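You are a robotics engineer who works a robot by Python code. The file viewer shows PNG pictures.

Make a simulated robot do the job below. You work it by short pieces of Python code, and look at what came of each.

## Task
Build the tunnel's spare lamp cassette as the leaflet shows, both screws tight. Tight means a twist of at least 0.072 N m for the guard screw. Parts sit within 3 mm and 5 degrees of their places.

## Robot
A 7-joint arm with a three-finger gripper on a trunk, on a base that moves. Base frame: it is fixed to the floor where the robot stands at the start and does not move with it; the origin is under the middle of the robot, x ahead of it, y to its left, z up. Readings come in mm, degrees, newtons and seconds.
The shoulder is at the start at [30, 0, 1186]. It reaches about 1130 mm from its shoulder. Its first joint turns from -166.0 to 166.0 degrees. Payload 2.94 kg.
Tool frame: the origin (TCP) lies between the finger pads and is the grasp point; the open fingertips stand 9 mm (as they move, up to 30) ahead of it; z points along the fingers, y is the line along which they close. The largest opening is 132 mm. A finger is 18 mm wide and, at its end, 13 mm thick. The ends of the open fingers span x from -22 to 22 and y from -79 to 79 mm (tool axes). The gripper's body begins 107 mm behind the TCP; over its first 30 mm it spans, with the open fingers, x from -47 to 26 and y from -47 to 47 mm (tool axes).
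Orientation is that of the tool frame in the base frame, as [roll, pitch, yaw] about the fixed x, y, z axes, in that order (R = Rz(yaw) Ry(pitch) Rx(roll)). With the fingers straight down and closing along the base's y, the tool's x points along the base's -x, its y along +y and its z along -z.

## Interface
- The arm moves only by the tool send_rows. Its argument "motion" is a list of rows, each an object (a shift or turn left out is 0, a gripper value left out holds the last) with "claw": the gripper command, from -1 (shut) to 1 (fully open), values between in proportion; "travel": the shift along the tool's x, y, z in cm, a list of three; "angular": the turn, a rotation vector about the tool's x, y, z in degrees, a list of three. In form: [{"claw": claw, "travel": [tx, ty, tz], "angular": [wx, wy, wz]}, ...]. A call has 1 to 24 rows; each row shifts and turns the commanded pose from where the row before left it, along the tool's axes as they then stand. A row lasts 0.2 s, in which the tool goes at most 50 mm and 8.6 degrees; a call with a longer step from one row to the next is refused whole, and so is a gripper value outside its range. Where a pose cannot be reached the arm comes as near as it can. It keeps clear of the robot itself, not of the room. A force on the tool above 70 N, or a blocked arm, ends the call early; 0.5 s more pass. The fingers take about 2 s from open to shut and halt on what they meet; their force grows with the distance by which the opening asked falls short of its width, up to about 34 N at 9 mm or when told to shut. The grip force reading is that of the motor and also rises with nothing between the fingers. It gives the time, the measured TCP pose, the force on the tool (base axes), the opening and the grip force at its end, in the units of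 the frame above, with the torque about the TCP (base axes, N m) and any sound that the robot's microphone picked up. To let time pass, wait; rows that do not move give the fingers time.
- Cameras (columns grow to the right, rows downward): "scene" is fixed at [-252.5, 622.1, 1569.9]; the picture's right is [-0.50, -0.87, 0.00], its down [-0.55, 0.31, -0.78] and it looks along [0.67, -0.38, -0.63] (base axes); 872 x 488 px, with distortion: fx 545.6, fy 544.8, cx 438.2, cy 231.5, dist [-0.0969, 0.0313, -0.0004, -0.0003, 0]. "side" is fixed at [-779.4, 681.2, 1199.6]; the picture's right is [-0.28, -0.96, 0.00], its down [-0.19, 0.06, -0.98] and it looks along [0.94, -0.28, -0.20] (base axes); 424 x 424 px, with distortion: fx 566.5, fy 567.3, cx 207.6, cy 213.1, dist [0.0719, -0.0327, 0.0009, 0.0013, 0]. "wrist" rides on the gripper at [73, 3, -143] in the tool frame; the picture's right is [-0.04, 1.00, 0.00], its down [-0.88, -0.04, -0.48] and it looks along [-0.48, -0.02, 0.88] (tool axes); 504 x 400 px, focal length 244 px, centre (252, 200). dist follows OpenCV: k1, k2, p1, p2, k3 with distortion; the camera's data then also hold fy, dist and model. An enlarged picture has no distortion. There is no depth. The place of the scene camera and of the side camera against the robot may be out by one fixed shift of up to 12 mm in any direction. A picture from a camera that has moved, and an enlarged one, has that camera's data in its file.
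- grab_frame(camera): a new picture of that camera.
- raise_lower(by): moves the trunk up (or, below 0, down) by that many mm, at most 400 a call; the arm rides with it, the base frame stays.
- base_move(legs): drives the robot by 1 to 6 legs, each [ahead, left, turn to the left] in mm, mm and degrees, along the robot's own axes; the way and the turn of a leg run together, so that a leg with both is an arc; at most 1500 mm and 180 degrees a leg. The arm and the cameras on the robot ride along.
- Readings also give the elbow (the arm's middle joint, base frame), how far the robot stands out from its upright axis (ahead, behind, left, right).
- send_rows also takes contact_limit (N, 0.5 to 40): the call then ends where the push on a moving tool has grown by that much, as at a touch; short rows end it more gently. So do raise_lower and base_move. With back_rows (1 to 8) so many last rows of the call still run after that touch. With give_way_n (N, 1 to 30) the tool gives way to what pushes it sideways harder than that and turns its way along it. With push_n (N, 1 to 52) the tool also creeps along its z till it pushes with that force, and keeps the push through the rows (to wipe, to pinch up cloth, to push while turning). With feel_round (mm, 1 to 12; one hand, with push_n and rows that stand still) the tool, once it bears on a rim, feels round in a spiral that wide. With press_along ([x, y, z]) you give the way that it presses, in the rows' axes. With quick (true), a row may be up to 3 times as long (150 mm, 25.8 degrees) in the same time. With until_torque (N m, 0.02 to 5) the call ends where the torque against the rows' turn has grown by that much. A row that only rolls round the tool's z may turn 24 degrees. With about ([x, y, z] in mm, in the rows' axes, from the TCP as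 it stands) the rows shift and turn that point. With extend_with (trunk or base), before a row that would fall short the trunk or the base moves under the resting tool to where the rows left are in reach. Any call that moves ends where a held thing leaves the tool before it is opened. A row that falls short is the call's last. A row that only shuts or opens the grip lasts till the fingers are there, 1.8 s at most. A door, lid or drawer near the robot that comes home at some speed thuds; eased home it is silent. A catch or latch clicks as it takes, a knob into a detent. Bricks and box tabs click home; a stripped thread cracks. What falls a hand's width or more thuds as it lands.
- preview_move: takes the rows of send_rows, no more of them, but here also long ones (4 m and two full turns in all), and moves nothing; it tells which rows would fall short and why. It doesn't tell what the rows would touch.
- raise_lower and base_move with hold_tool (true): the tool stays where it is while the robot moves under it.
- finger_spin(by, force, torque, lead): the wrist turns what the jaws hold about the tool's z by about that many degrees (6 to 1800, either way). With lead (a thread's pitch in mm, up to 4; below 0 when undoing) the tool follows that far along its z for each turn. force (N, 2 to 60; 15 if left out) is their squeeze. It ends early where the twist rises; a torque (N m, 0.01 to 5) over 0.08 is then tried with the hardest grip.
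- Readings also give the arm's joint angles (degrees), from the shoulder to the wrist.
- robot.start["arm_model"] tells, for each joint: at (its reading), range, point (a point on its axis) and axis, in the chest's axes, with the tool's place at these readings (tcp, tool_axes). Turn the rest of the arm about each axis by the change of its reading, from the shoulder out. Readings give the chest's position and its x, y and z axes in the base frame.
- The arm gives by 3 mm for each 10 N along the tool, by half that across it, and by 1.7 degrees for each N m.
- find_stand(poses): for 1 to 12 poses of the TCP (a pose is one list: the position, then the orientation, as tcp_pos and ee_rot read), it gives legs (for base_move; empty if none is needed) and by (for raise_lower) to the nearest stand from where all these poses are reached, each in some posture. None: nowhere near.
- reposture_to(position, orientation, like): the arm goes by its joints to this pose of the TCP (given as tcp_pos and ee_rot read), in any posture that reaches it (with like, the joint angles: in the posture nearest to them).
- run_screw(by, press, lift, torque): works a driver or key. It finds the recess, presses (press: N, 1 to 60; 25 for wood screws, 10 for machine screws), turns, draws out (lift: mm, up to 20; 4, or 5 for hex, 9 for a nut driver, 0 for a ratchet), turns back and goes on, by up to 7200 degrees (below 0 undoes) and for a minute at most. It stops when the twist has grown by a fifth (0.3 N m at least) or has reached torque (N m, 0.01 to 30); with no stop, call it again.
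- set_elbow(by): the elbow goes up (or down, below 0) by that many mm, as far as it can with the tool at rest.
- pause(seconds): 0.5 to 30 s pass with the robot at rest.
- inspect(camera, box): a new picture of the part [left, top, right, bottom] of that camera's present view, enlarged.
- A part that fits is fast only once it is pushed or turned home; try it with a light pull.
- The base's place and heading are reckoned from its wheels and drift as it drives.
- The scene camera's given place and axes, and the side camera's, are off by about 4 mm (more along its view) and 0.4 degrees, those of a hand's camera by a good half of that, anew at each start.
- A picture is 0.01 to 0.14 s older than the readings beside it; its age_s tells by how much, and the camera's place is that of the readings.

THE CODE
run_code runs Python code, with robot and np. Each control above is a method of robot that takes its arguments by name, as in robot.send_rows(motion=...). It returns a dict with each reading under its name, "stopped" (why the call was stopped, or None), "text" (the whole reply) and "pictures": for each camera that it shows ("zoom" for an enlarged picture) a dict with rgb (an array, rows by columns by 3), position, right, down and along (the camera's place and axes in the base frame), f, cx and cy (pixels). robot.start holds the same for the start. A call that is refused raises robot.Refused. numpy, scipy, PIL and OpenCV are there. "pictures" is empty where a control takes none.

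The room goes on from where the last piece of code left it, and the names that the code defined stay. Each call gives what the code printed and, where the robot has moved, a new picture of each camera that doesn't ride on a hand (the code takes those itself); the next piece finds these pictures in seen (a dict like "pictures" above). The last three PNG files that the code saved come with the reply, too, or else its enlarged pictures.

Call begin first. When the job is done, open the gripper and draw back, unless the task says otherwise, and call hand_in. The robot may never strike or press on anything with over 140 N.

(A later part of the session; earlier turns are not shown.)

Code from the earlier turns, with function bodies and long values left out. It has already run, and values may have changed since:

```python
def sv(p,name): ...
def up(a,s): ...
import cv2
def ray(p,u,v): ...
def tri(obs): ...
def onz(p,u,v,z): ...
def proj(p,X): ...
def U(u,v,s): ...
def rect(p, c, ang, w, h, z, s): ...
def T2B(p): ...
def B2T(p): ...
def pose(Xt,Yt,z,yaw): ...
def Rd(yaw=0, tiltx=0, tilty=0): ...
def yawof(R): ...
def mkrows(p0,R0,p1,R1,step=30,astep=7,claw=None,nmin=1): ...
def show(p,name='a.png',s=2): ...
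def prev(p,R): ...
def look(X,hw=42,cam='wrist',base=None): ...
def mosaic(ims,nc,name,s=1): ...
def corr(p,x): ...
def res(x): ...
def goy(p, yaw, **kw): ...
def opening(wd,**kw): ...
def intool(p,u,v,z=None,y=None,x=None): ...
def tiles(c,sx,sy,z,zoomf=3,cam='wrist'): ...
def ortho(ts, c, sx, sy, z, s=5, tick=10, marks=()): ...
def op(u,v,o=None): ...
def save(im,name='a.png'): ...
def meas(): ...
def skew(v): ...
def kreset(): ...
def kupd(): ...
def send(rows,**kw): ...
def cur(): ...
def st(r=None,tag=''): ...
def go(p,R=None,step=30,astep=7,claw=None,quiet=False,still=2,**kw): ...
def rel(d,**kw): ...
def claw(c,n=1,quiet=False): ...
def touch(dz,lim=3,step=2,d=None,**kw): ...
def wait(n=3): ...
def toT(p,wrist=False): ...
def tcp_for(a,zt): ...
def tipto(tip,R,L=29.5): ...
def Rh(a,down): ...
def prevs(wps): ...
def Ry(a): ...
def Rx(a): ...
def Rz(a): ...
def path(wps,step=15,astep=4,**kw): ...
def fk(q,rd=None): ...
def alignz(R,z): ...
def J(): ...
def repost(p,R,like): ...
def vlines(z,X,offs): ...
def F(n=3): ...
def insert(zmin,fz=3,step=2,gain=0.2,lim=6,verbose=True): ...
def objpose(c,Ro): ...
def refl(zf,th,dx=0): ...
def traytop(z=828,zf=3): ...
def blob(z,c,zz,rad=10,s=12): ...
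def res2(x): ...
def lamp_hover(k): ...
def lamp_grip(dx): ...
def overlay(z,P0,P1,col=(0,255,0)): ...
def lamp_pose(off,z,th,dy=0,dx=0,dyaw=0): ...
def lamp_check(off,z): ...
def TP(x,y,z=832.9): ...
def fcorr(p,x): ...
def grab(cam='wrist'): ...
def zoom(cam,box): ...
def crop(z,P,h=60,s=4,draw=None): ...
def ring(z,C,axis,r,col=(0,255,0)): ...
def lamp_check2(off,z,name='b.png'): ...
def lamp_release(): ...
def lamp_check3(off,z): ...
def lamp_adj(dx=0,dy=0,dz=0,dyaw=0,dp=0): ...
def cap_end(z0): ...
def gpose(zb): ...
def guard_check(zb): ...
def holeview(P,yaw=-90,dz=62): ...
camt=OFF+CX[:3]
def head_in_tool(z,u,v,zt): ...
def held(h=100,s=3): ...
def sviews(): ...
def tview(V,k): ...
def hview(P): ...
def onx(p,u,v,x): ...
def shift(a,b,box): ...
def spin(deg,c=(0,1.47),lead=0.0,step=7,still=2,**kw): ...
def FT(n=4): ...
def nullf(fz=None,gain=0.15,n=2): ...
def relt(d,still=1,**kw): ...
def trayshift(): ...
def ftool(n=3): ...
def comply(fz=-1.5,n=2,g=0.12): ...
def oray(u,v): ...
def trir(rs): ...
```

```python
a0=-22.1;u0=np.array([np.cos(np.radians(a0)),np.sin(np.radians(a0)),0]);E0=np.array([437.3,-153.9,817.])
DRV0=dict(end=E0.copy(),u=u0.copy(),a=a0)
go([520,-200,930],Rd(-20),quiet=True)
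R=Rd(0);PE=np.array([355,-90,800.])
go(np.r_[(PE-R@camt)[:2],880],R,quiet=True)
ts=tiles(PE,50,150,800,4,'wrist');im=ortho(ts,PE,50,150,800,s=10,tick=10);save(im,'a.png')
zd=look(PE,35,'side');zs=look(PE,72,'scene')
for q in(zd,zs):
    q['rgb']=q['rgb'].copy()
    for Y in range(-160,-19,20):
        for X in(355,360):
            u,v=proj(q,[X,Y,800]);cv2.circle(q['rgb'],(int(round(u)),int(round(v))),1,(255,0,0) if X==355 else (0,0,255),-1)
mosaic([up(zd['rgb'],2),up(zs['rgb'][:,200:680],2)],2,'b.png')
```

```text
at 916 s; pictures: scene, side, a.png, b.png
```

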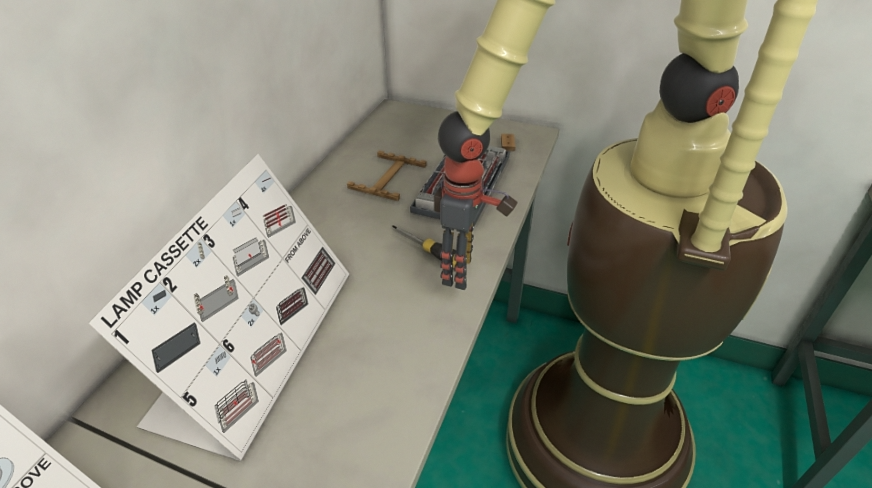

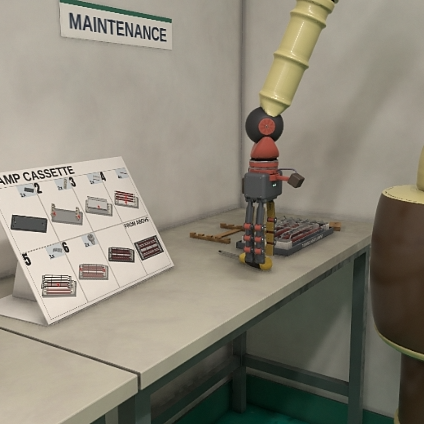

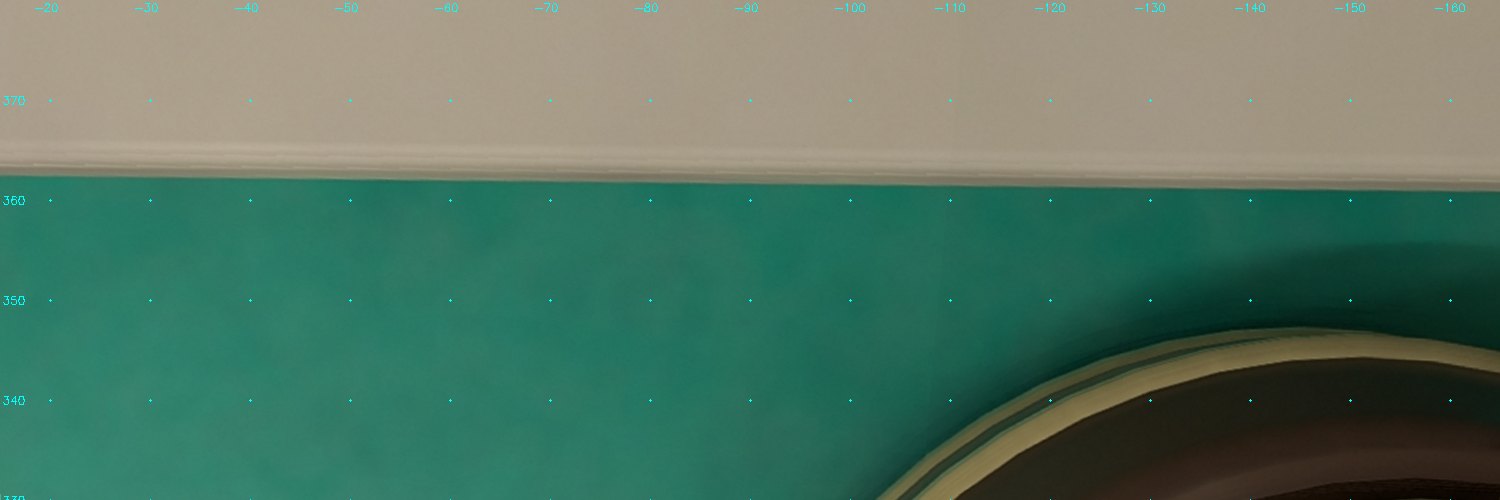

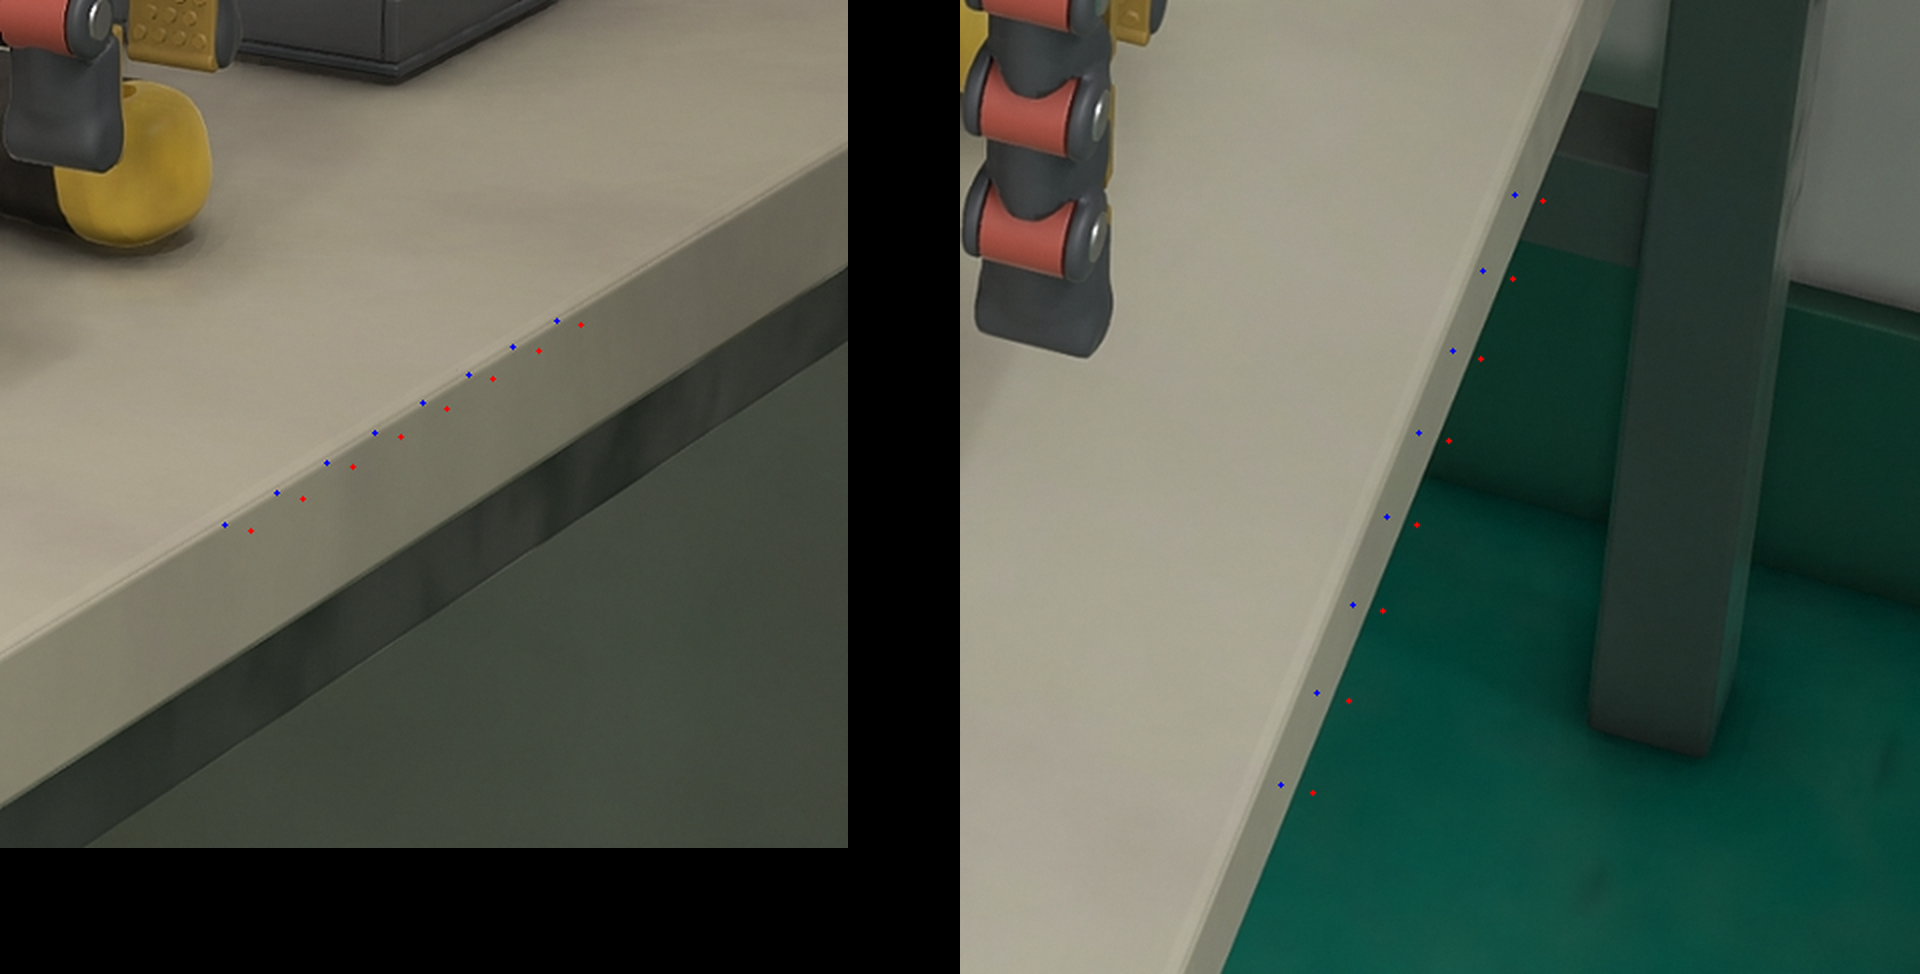

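```python
opening(50,quiet=True)
G0=E0+u0*52
go(np.r_[G0[:2]+[-20,20],900],Rd(80),quiet=True)
go(np.r_[G0[:2],880],Rd(180+a0));print(J())
p=grab();q=dict(p);q['rgb']=p['rgb'].copy()
axd=np.array([u0[0],u0[1],-np.tan(np.radians(3.2))])
def drawdrv(q,E,axd):
    for s,r in((208,1),(194,3),(108,3),(96,13.3),(80,12),(52,16),(15,15.5)):
        ring(q,E+axd*s,axd/np.linalg.norm(axd),r)
ts=tiles(G0,150,70,816,4,'wrist');im=ortho(ts,G0,150,90,815,s=7,tick=10,marks=[E0,G0,E0+u0*110]);save(im,'b.png')
drawdrv(q,E0,axd);show(q,'a.png',2)
```

```text
cmd [ 485.735 -173.47   880.287] yaw 157.90 | meas-cmd [0.398 0.007 0.413] [-0.214  0.095 -0.004] | F [-0.106 -0.329  0.12 ] T [-0.043  0.01   0.   ] w 49.9 g 0.0 []
[ -22.     8.6   43.   104.8   -0.2   23.5 -136. ]
at 923 s; pictures: scene, side, b.png, a.png
```

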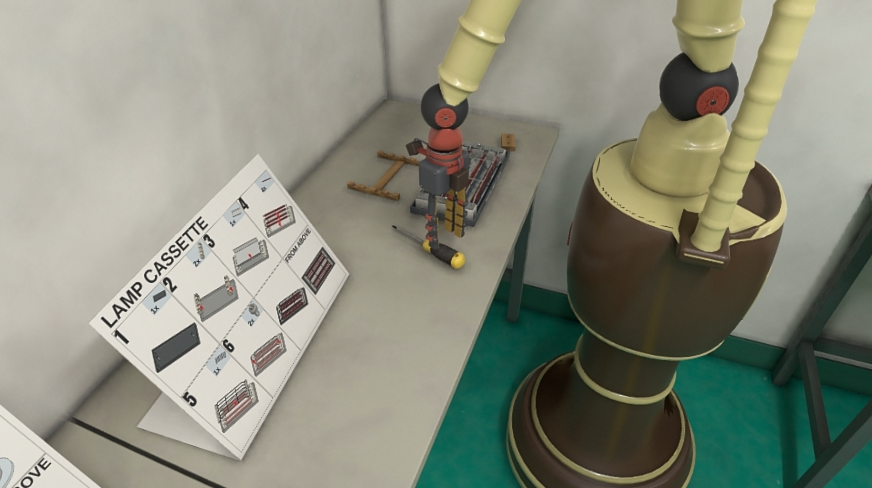

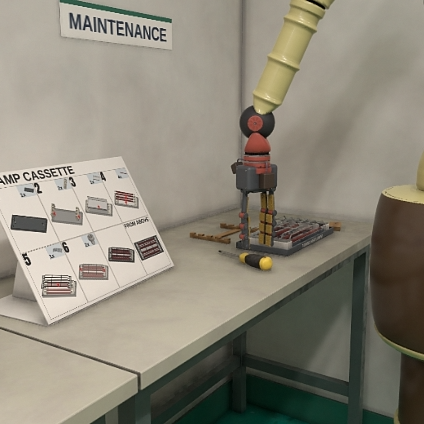

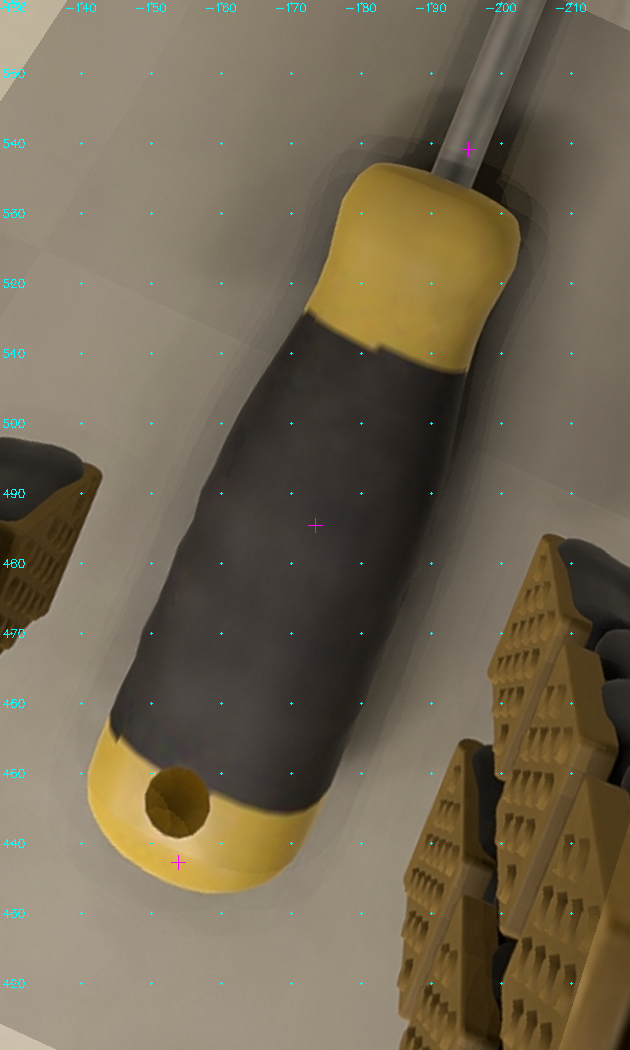

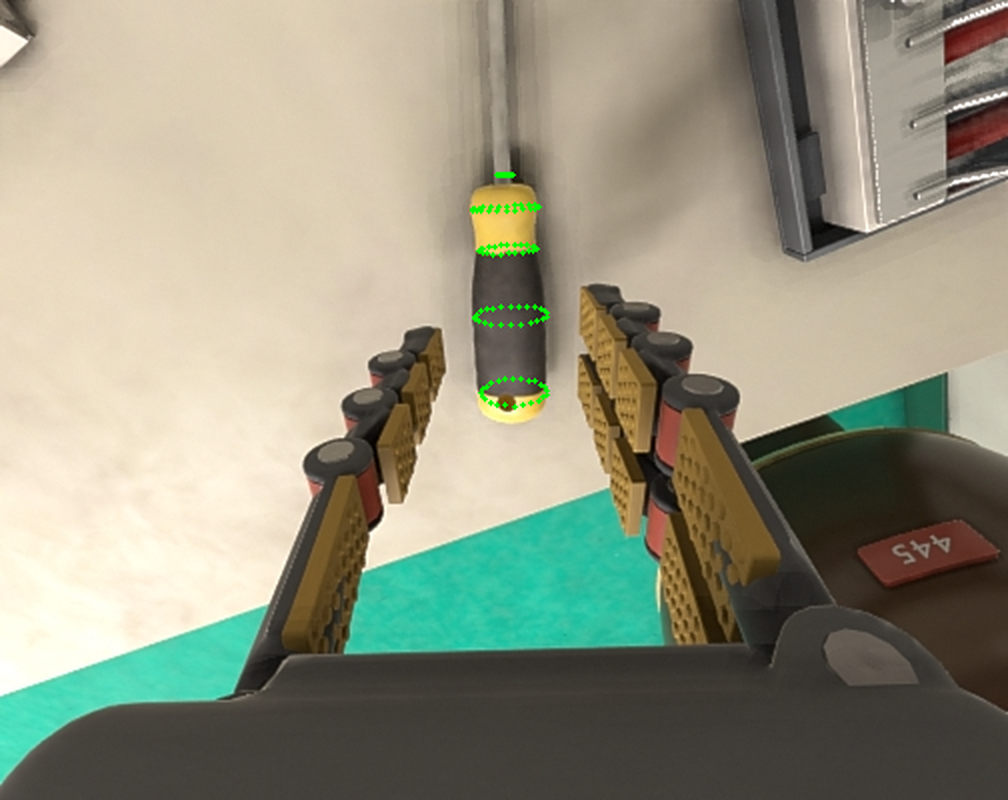

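```python
relt([0,-0.7,0],still=0)
go(np.r_[cur()[0][:2],833],step=8,contact_limit=6)
f0,t0=FT(8);print(f0,t0)
opening(26,n=4)
rel([0,0,12],step=3)
f1,t1=FT(12);print(f1,t1)
p=grab();zd=look(G0+u0*40,42,'side')
mosaic([up(p['rgb'],2),up(zd['rgb'],2)],2,'a.png')
```

```text
cmd [ 486.078 -172.537  833.095] yaw 157.86 | meas-cmd [0.318 0.942 0.305] [-0.13   0.152 -0.16 ] | F [-0.191  0.069  0.23 ] T [-0.009  0.021 -0.02 ] w 49.9 g 0.1 []
[ 0.23   0.132 -0.189] [ 0.01   0.008 -0.001]
 cmd [ 486.289 -171.885  833.371] yaw 157.76 | meas-cmd [-0.062 -0.221 -0.171] [ 0.006 -0.263 -0.061] | F [ 0.299 -0.094 -0.25 ] T [-0.002  0.028  0.03 ] w 33.2 g 20.2 []
 cmd [ 486.339 -171.881  845.137] yaw 157.76 | meas-cmd [ 0.363  0.029 -1.637] [ 0.006 -0.242 -0.056] | F [-0.252  0.198 -1.01 ] T [-0.014  0.077  0.01 ] w 33.2 g 20.0 []
[ 0.065  0.002 -0.762] [0.004 0.036 0.006]
at 935 s; pictures: scene, side
```

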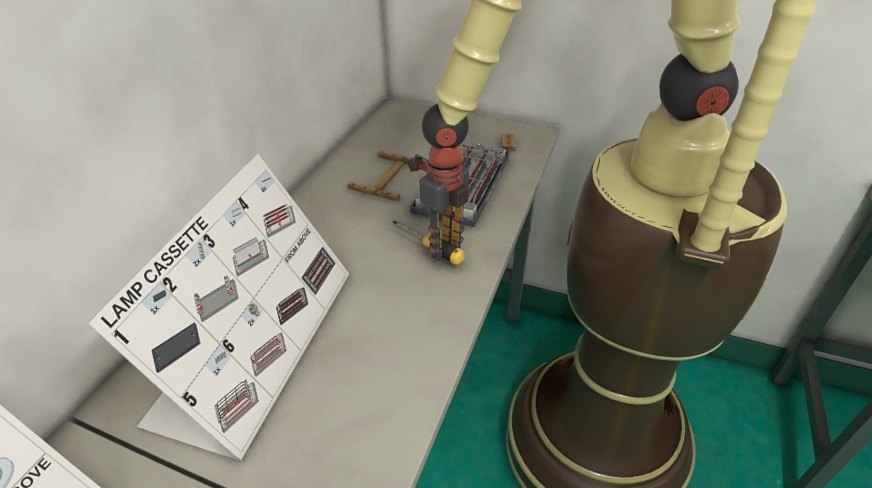

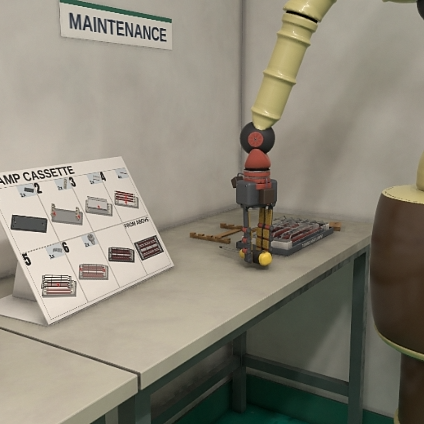

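```python
show(p,'a.png',2);show(zd,'b.png',2)
zs=look(G0+u0*40,72,'scene');show(zs,'c.png',1.5)
```

```text
at 935 s; pictures: a.png, b.png, c.png
```

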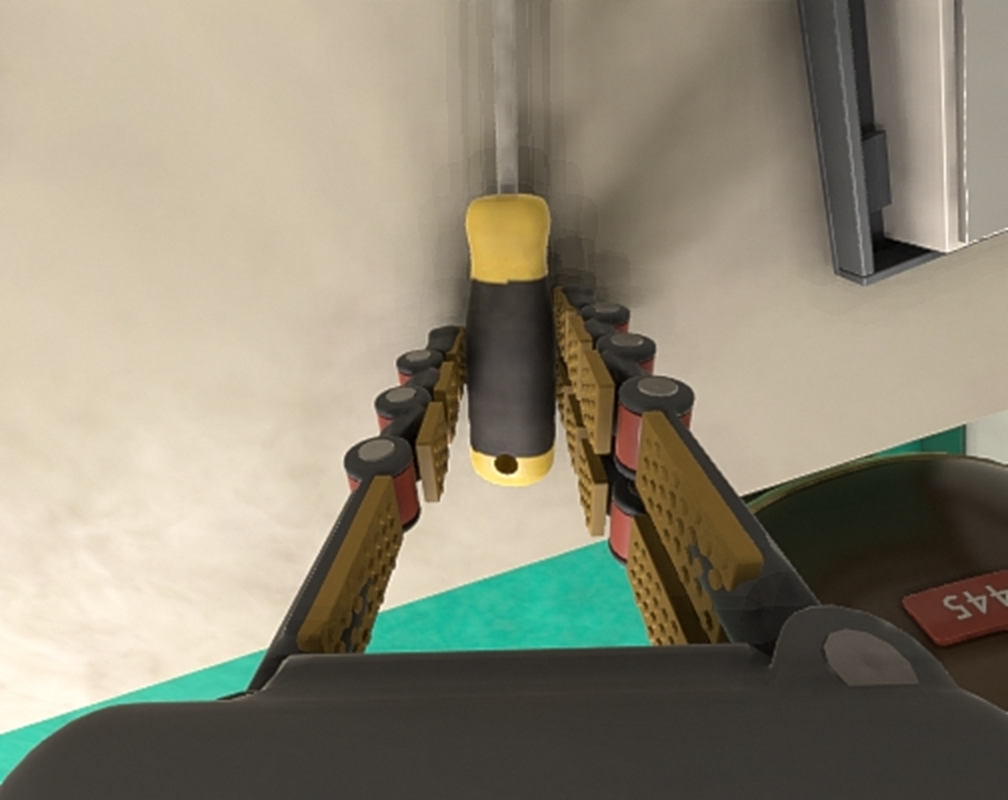

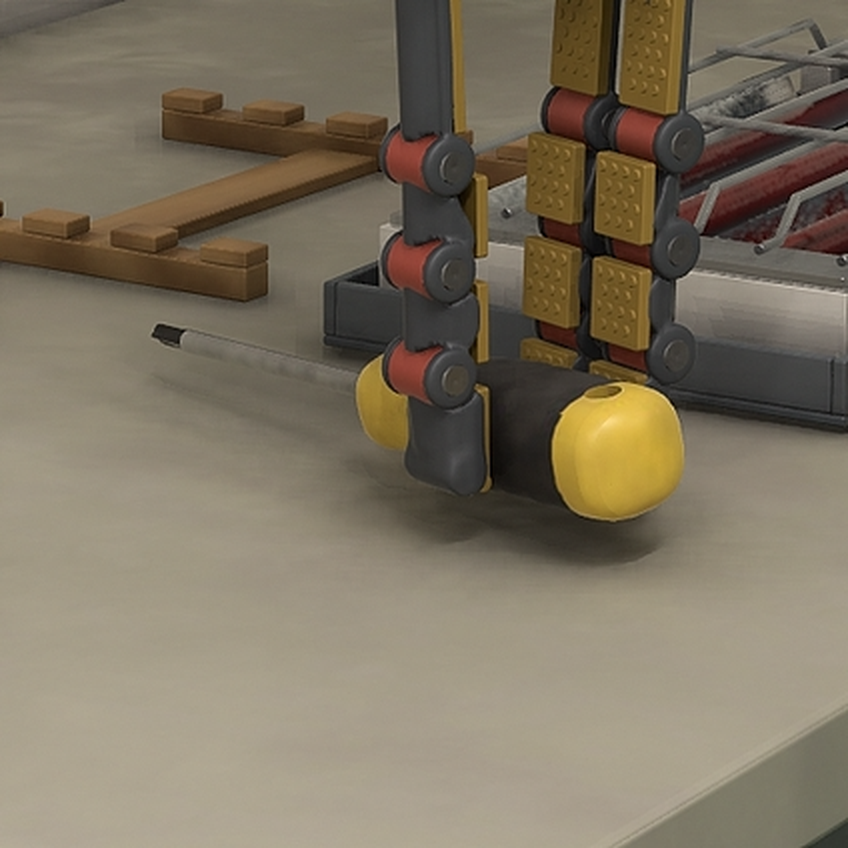

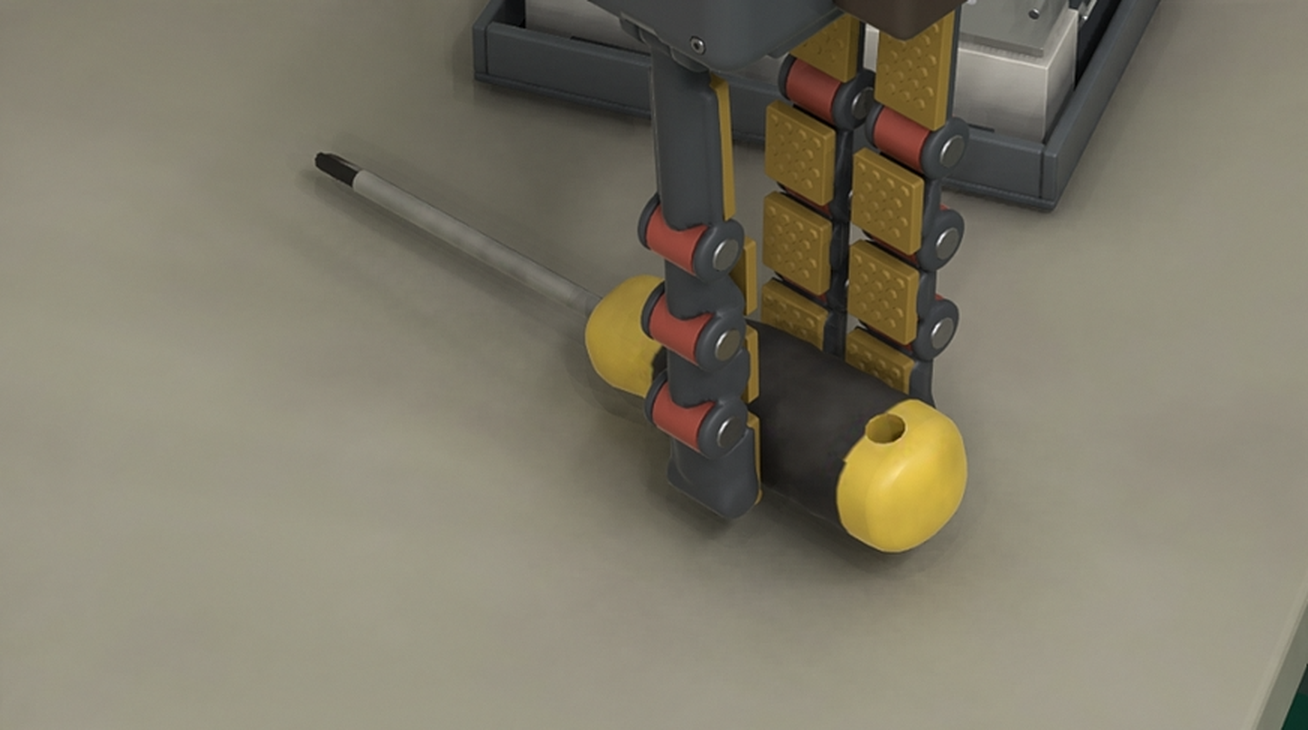

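```python
a1=-60.;u1=np.array([np.cos(np.radians(a1)),np.sin(np.radians(a1)),0])
G1=np.array([375.0,-101,0])
go([430,-130,848],Rd(140),step=12,astep=3,quiet=True)
go(np.r_[G1[:2],838],Rd(120),step=10,astep=3)
touch(8,lim=2.0,step=1)
print(ftool())
p0=grab()
opening(38,n=5)
p1=grab();wait(8);p2=grab()
mosaic([p0,p1,p2],3,'a.png',1.3)
zd=look(np.r_[G1[:2],815]+u1*30,42,'side');show(zd,'b.png',2)
```

```text
cmd [ 374.743 -101.501  838.417] yaw 120.03 | meas-cmd [-0.865 -1.788  1.283] [ 0.177  0.189 -0.129] | F [ 0.071  0.162 -0.47 ] T [0.062 0.027 0.02 ] w 33.2 g 20.3 []
 cmd [ 374.743 -101.501  833.1  ] yaw 120.03 | meas-cmd [-0.066 -0.37   0.   ] [ 0.177  0.189 -0.129] | F [ 0.549 -0.591 -0.4  ] T [0.   0.   0.02] w 33.2 g 20.0 ["stopped in row 8: the force on the tool changed by as much as was asked; the commanded pose now lies on the row's line, as far along as the tool got"]
[0.268 0.179 0.51 ]
 cmd [ 374.625 -101.63   833.029] yaw 120.03 | meas-cmd [-0.576 -0.367 -0.129] [ 0.068  0.11  -0.032] | F [ 0.15   0.148 -0.18 ] T [ 0.036 -0.004 -0.01 ] w 38.0 g 0.1 []
 cmd [ 374.536 -101.687  832.993] yaw 120.03 | meas-cmd [-0.487 -0.309 -0.093] [ 0.062  0.1   -0.034] | F [-0.051  0.095  0.21 ] T [-0.012 -0.029  0.   ] w 38.0 g 0.0 []
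at 946 s; pictures: scene, side, a.png, b.png
```

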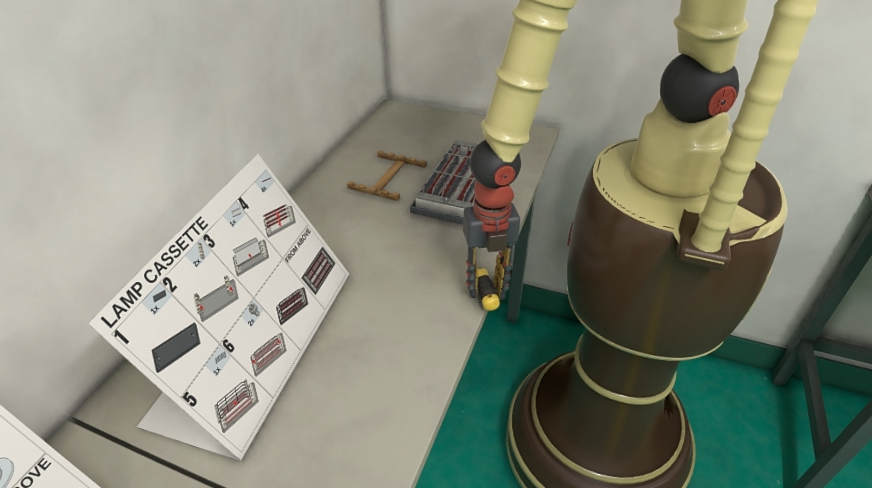

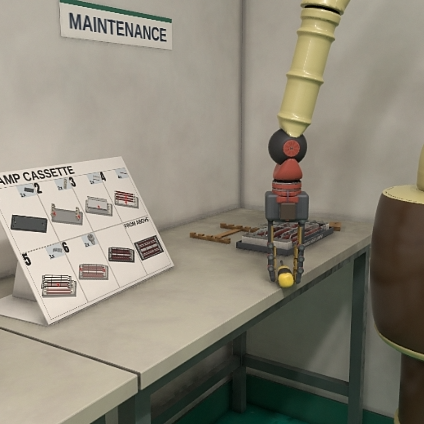

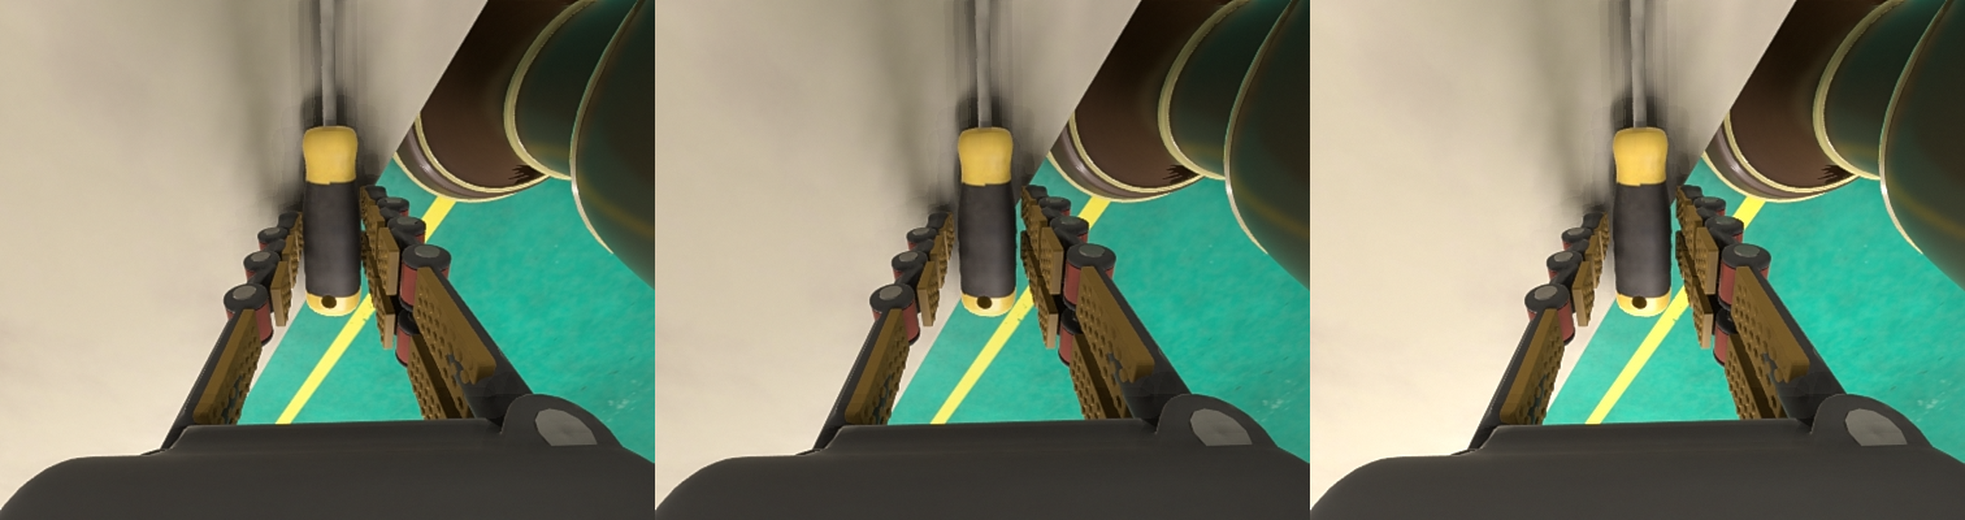

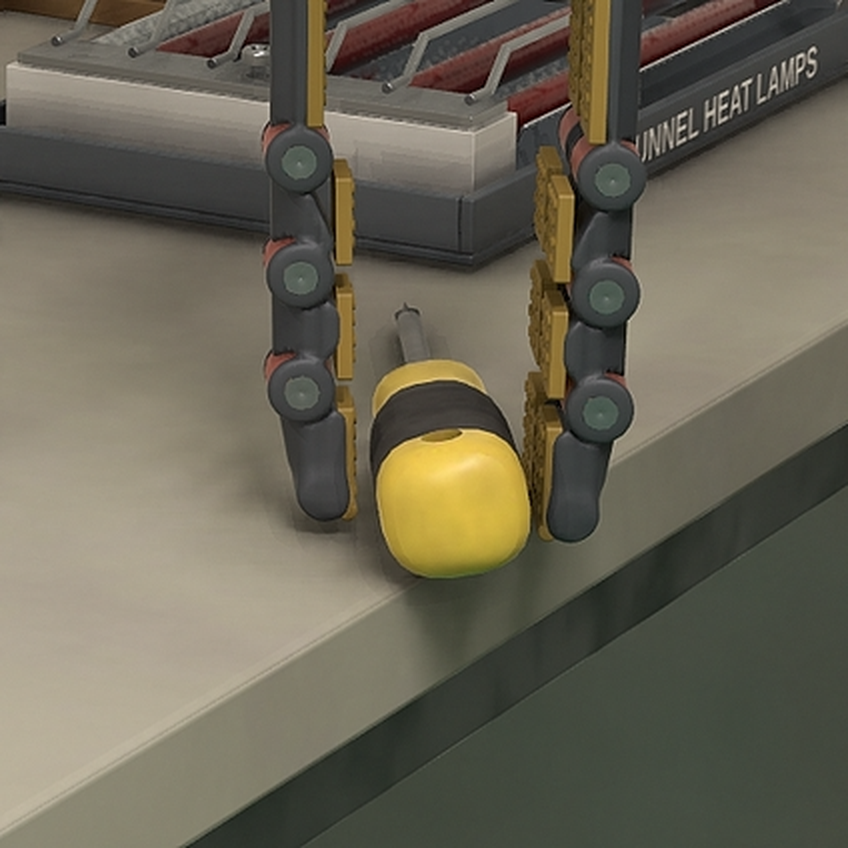

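```python
opening(46,n=3,quiet=True)
rel([0,0,45],step=8,quiet=True)
E1=np.r_[G1[:2],817]-u1*52
DC=E1+u1*104
go(np.r_[(E1+u1*140-cur()[1]@camt)[:2],900],quiet=True)
tsA=tiles(DC,130,220,812,4,'wrist');imA=ortho(tsA,DC,140,220,815,s=8,tick=10,marks=[E1,E1+u1*104,E1+u1*208]);save(imA,'a.png')
zd=look(DC,35,'side');zs=look(DC,72,'scene')
mosaic([up(zd['rgb'],2),up(zs['rgb'][:,230:650],2)],2,'b.png');st()
```

```text
cmd [ 384.73  -115.925  900.304] yaw 120.00 | meas-cmd [-1.505  1.529  1.296] [ 0.093 -0.123  0.001] | F [-0.16  -0.284  0.51 ] T [-0.002  0.028  0.01 ] w 46.0 g 0.1 []
at 950 s; pictures: scene, side, a.png, b.png
```

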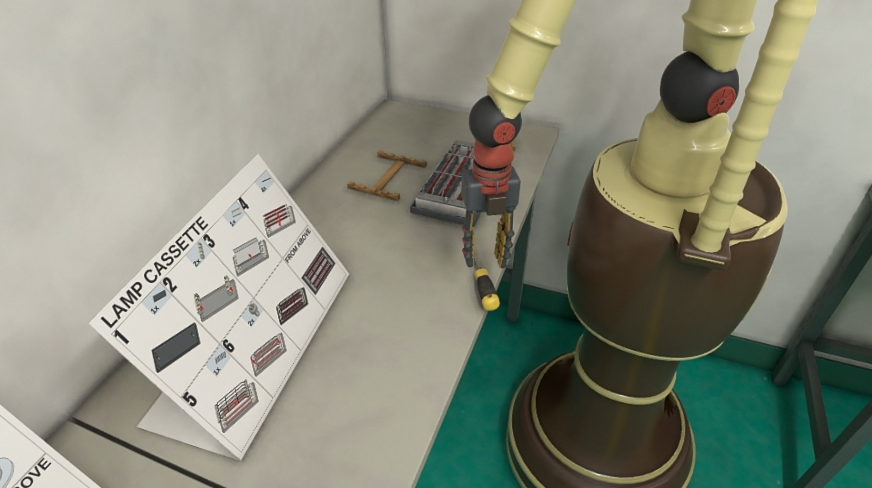

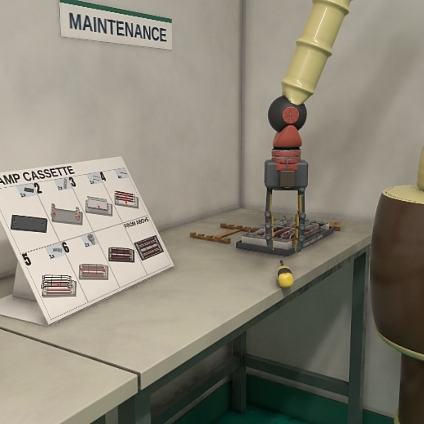

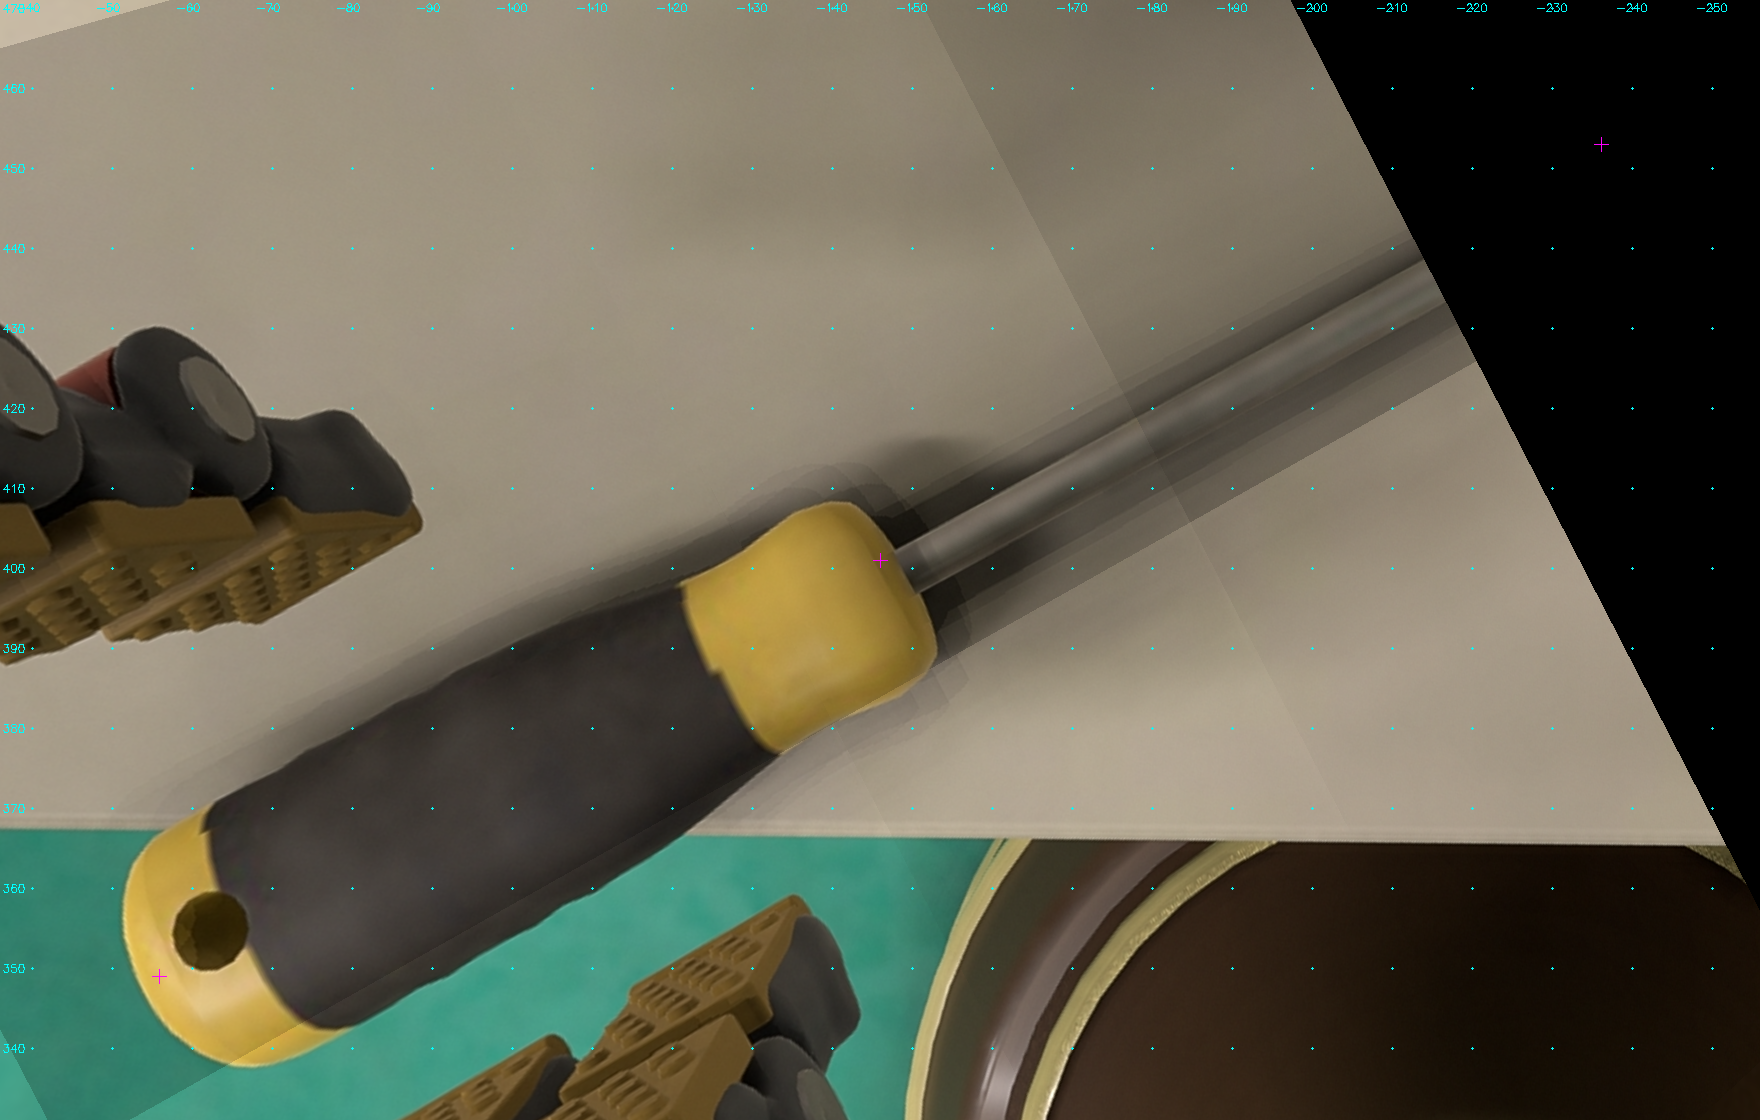

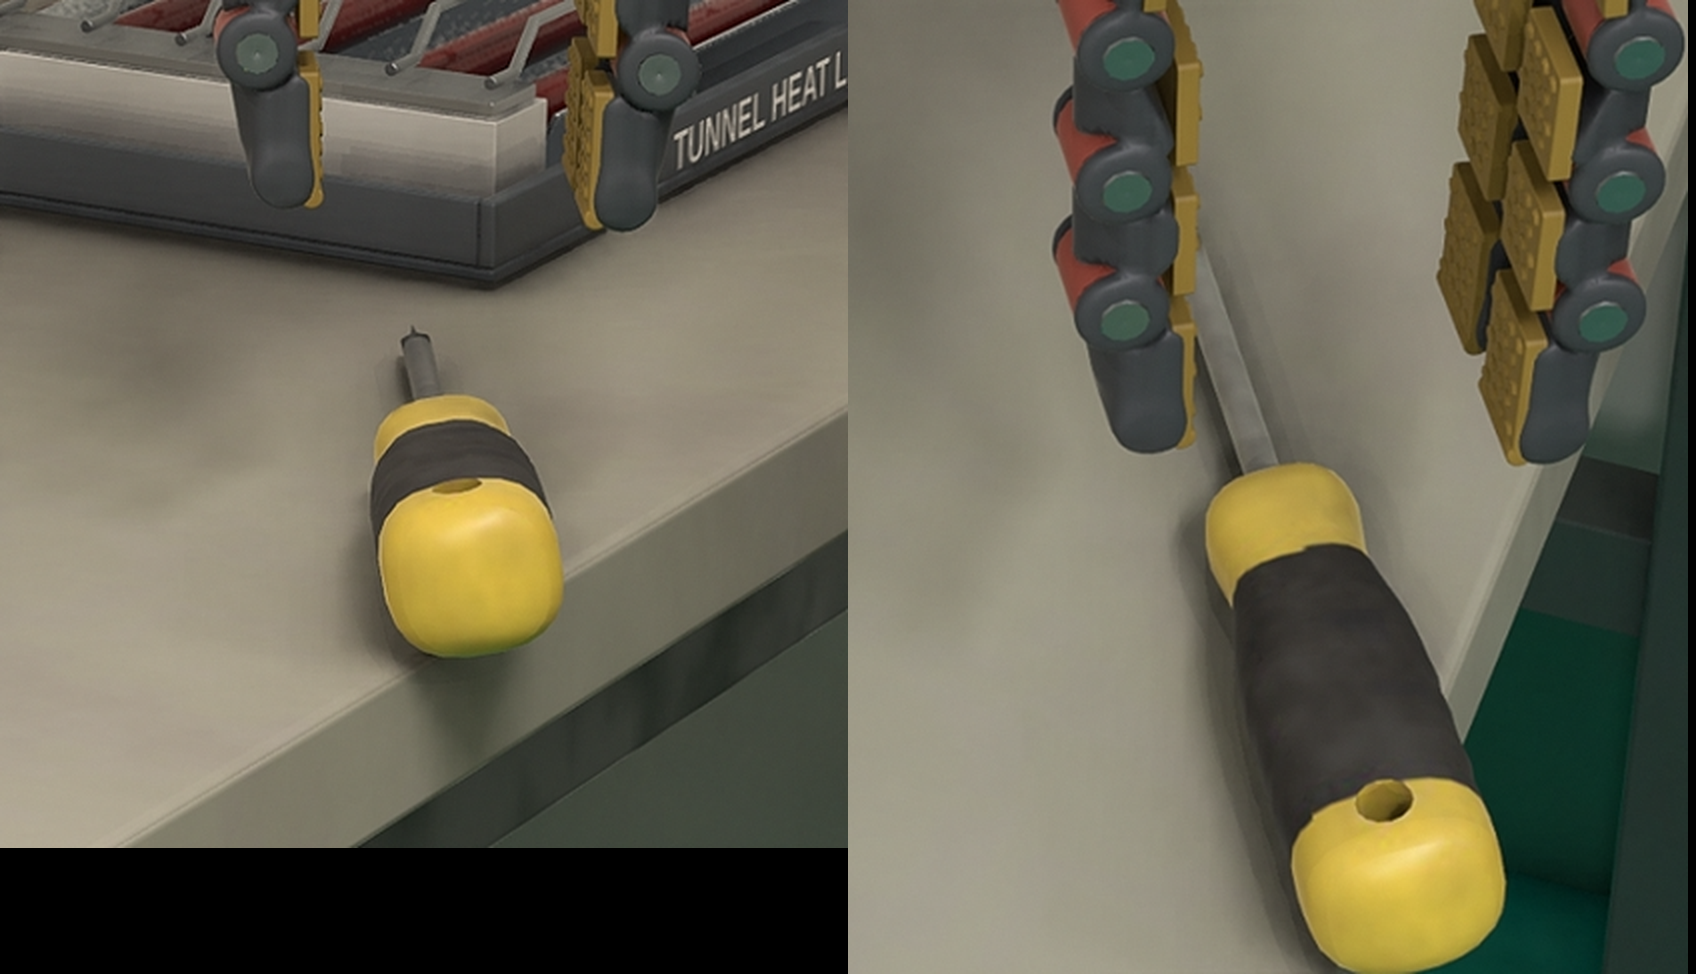

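```python
a1=-61.2;u1=np.array([np.cos(np.radians(a1)),np.sin(np.radians(a1)),0]);n1=np.array([u1[1],-u1[0],0])
E1=np.array([399.3,-149,0])-105*u1
def on_s(p,u,v,s):
    o,d=ray(p,u,v);X=o+d*((s-(o-E1)@u1)/(d@u1));return np.round([s,(X-E1)@n1,X[2]],1)
print(on_s(zd,*U(471,568,2),12),on_s(zd,*U(471,479,2),14),on_s(zd,*U(471,657,2),10),on_s(zd,*U(415,339,2),196),on_s(zd,*U(440,395,2),97),on_s(zd,*U(440,420,2),60))
E1[2]=817.3;sl=3.2
Rg=Rh(a1,sl);zg=Rg[:,2]
PG=E1+zg*(48-29.7);print(PG)
W=[(np.r_[PG[:2]+[15,-15],945],Rd(a1+180)),(PG-zg*40+[0,0,120],Rh(a1,45)),(PG-zg*65+[0,0,70],Rh(a1,sl)),(PG-zg*65,Rh(a1,sl)),(PG,Rh(a1,sl))]
prevs(W)
```

```text
[ 12.    0.1 817.6] [ 14.   -0.2 833.6] [ 10.    0.3 801.5] [196.   -0.8 807.4] [ 97.   -1.2 824.7] [ 60.   -3.2 830.8]
[357.518 -72.999 816.278]
every row is in reach
at 950 s; pictures: scene, side
```

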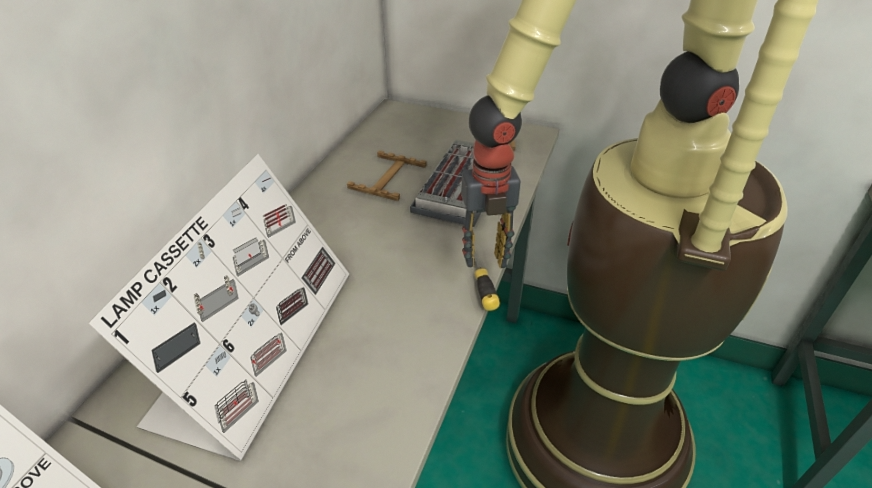

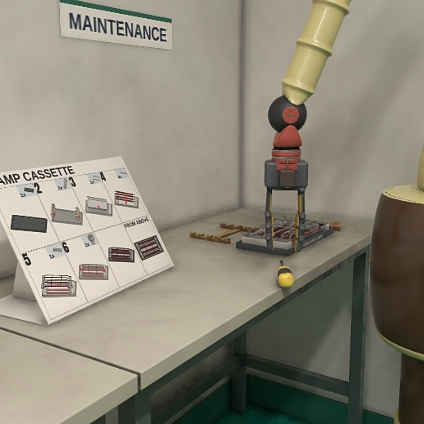

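```python
E1[2]=818.5;PG=E1+zg*(48-29.7)
W=[(np.r_[PG[:2]+[15,-15],945],Rd(a1+180)),(PG-zg*40+[0,0,120],Rh(a1,45)),(PG-zg*62+[0,0,70],Rh(a1,sl))]
print(path(W,step=15,astep=4));print(J())
p=grab();show(p,'a.png',2)
zs=look(PG-zg*120+[0,0,40],150,'scene');show(zs,'b.png',1.5)
```

```text
cmd [327.639 -18.808 891.023] yaw 118.78 | meas-cmd [-0.116  0.757  0.277] [ 0.105  0.071 -0.078] | F [ 0.089 -0.532  0.32 ] T [-0.002  0.028 -0.01 ] w 46.0 g 0.1 []
True
[-77.8  50.2  38.6  73.6 -41.8  99.6 -11.4]
at 958 s; pictures: scene, side, a.png, b.png
```

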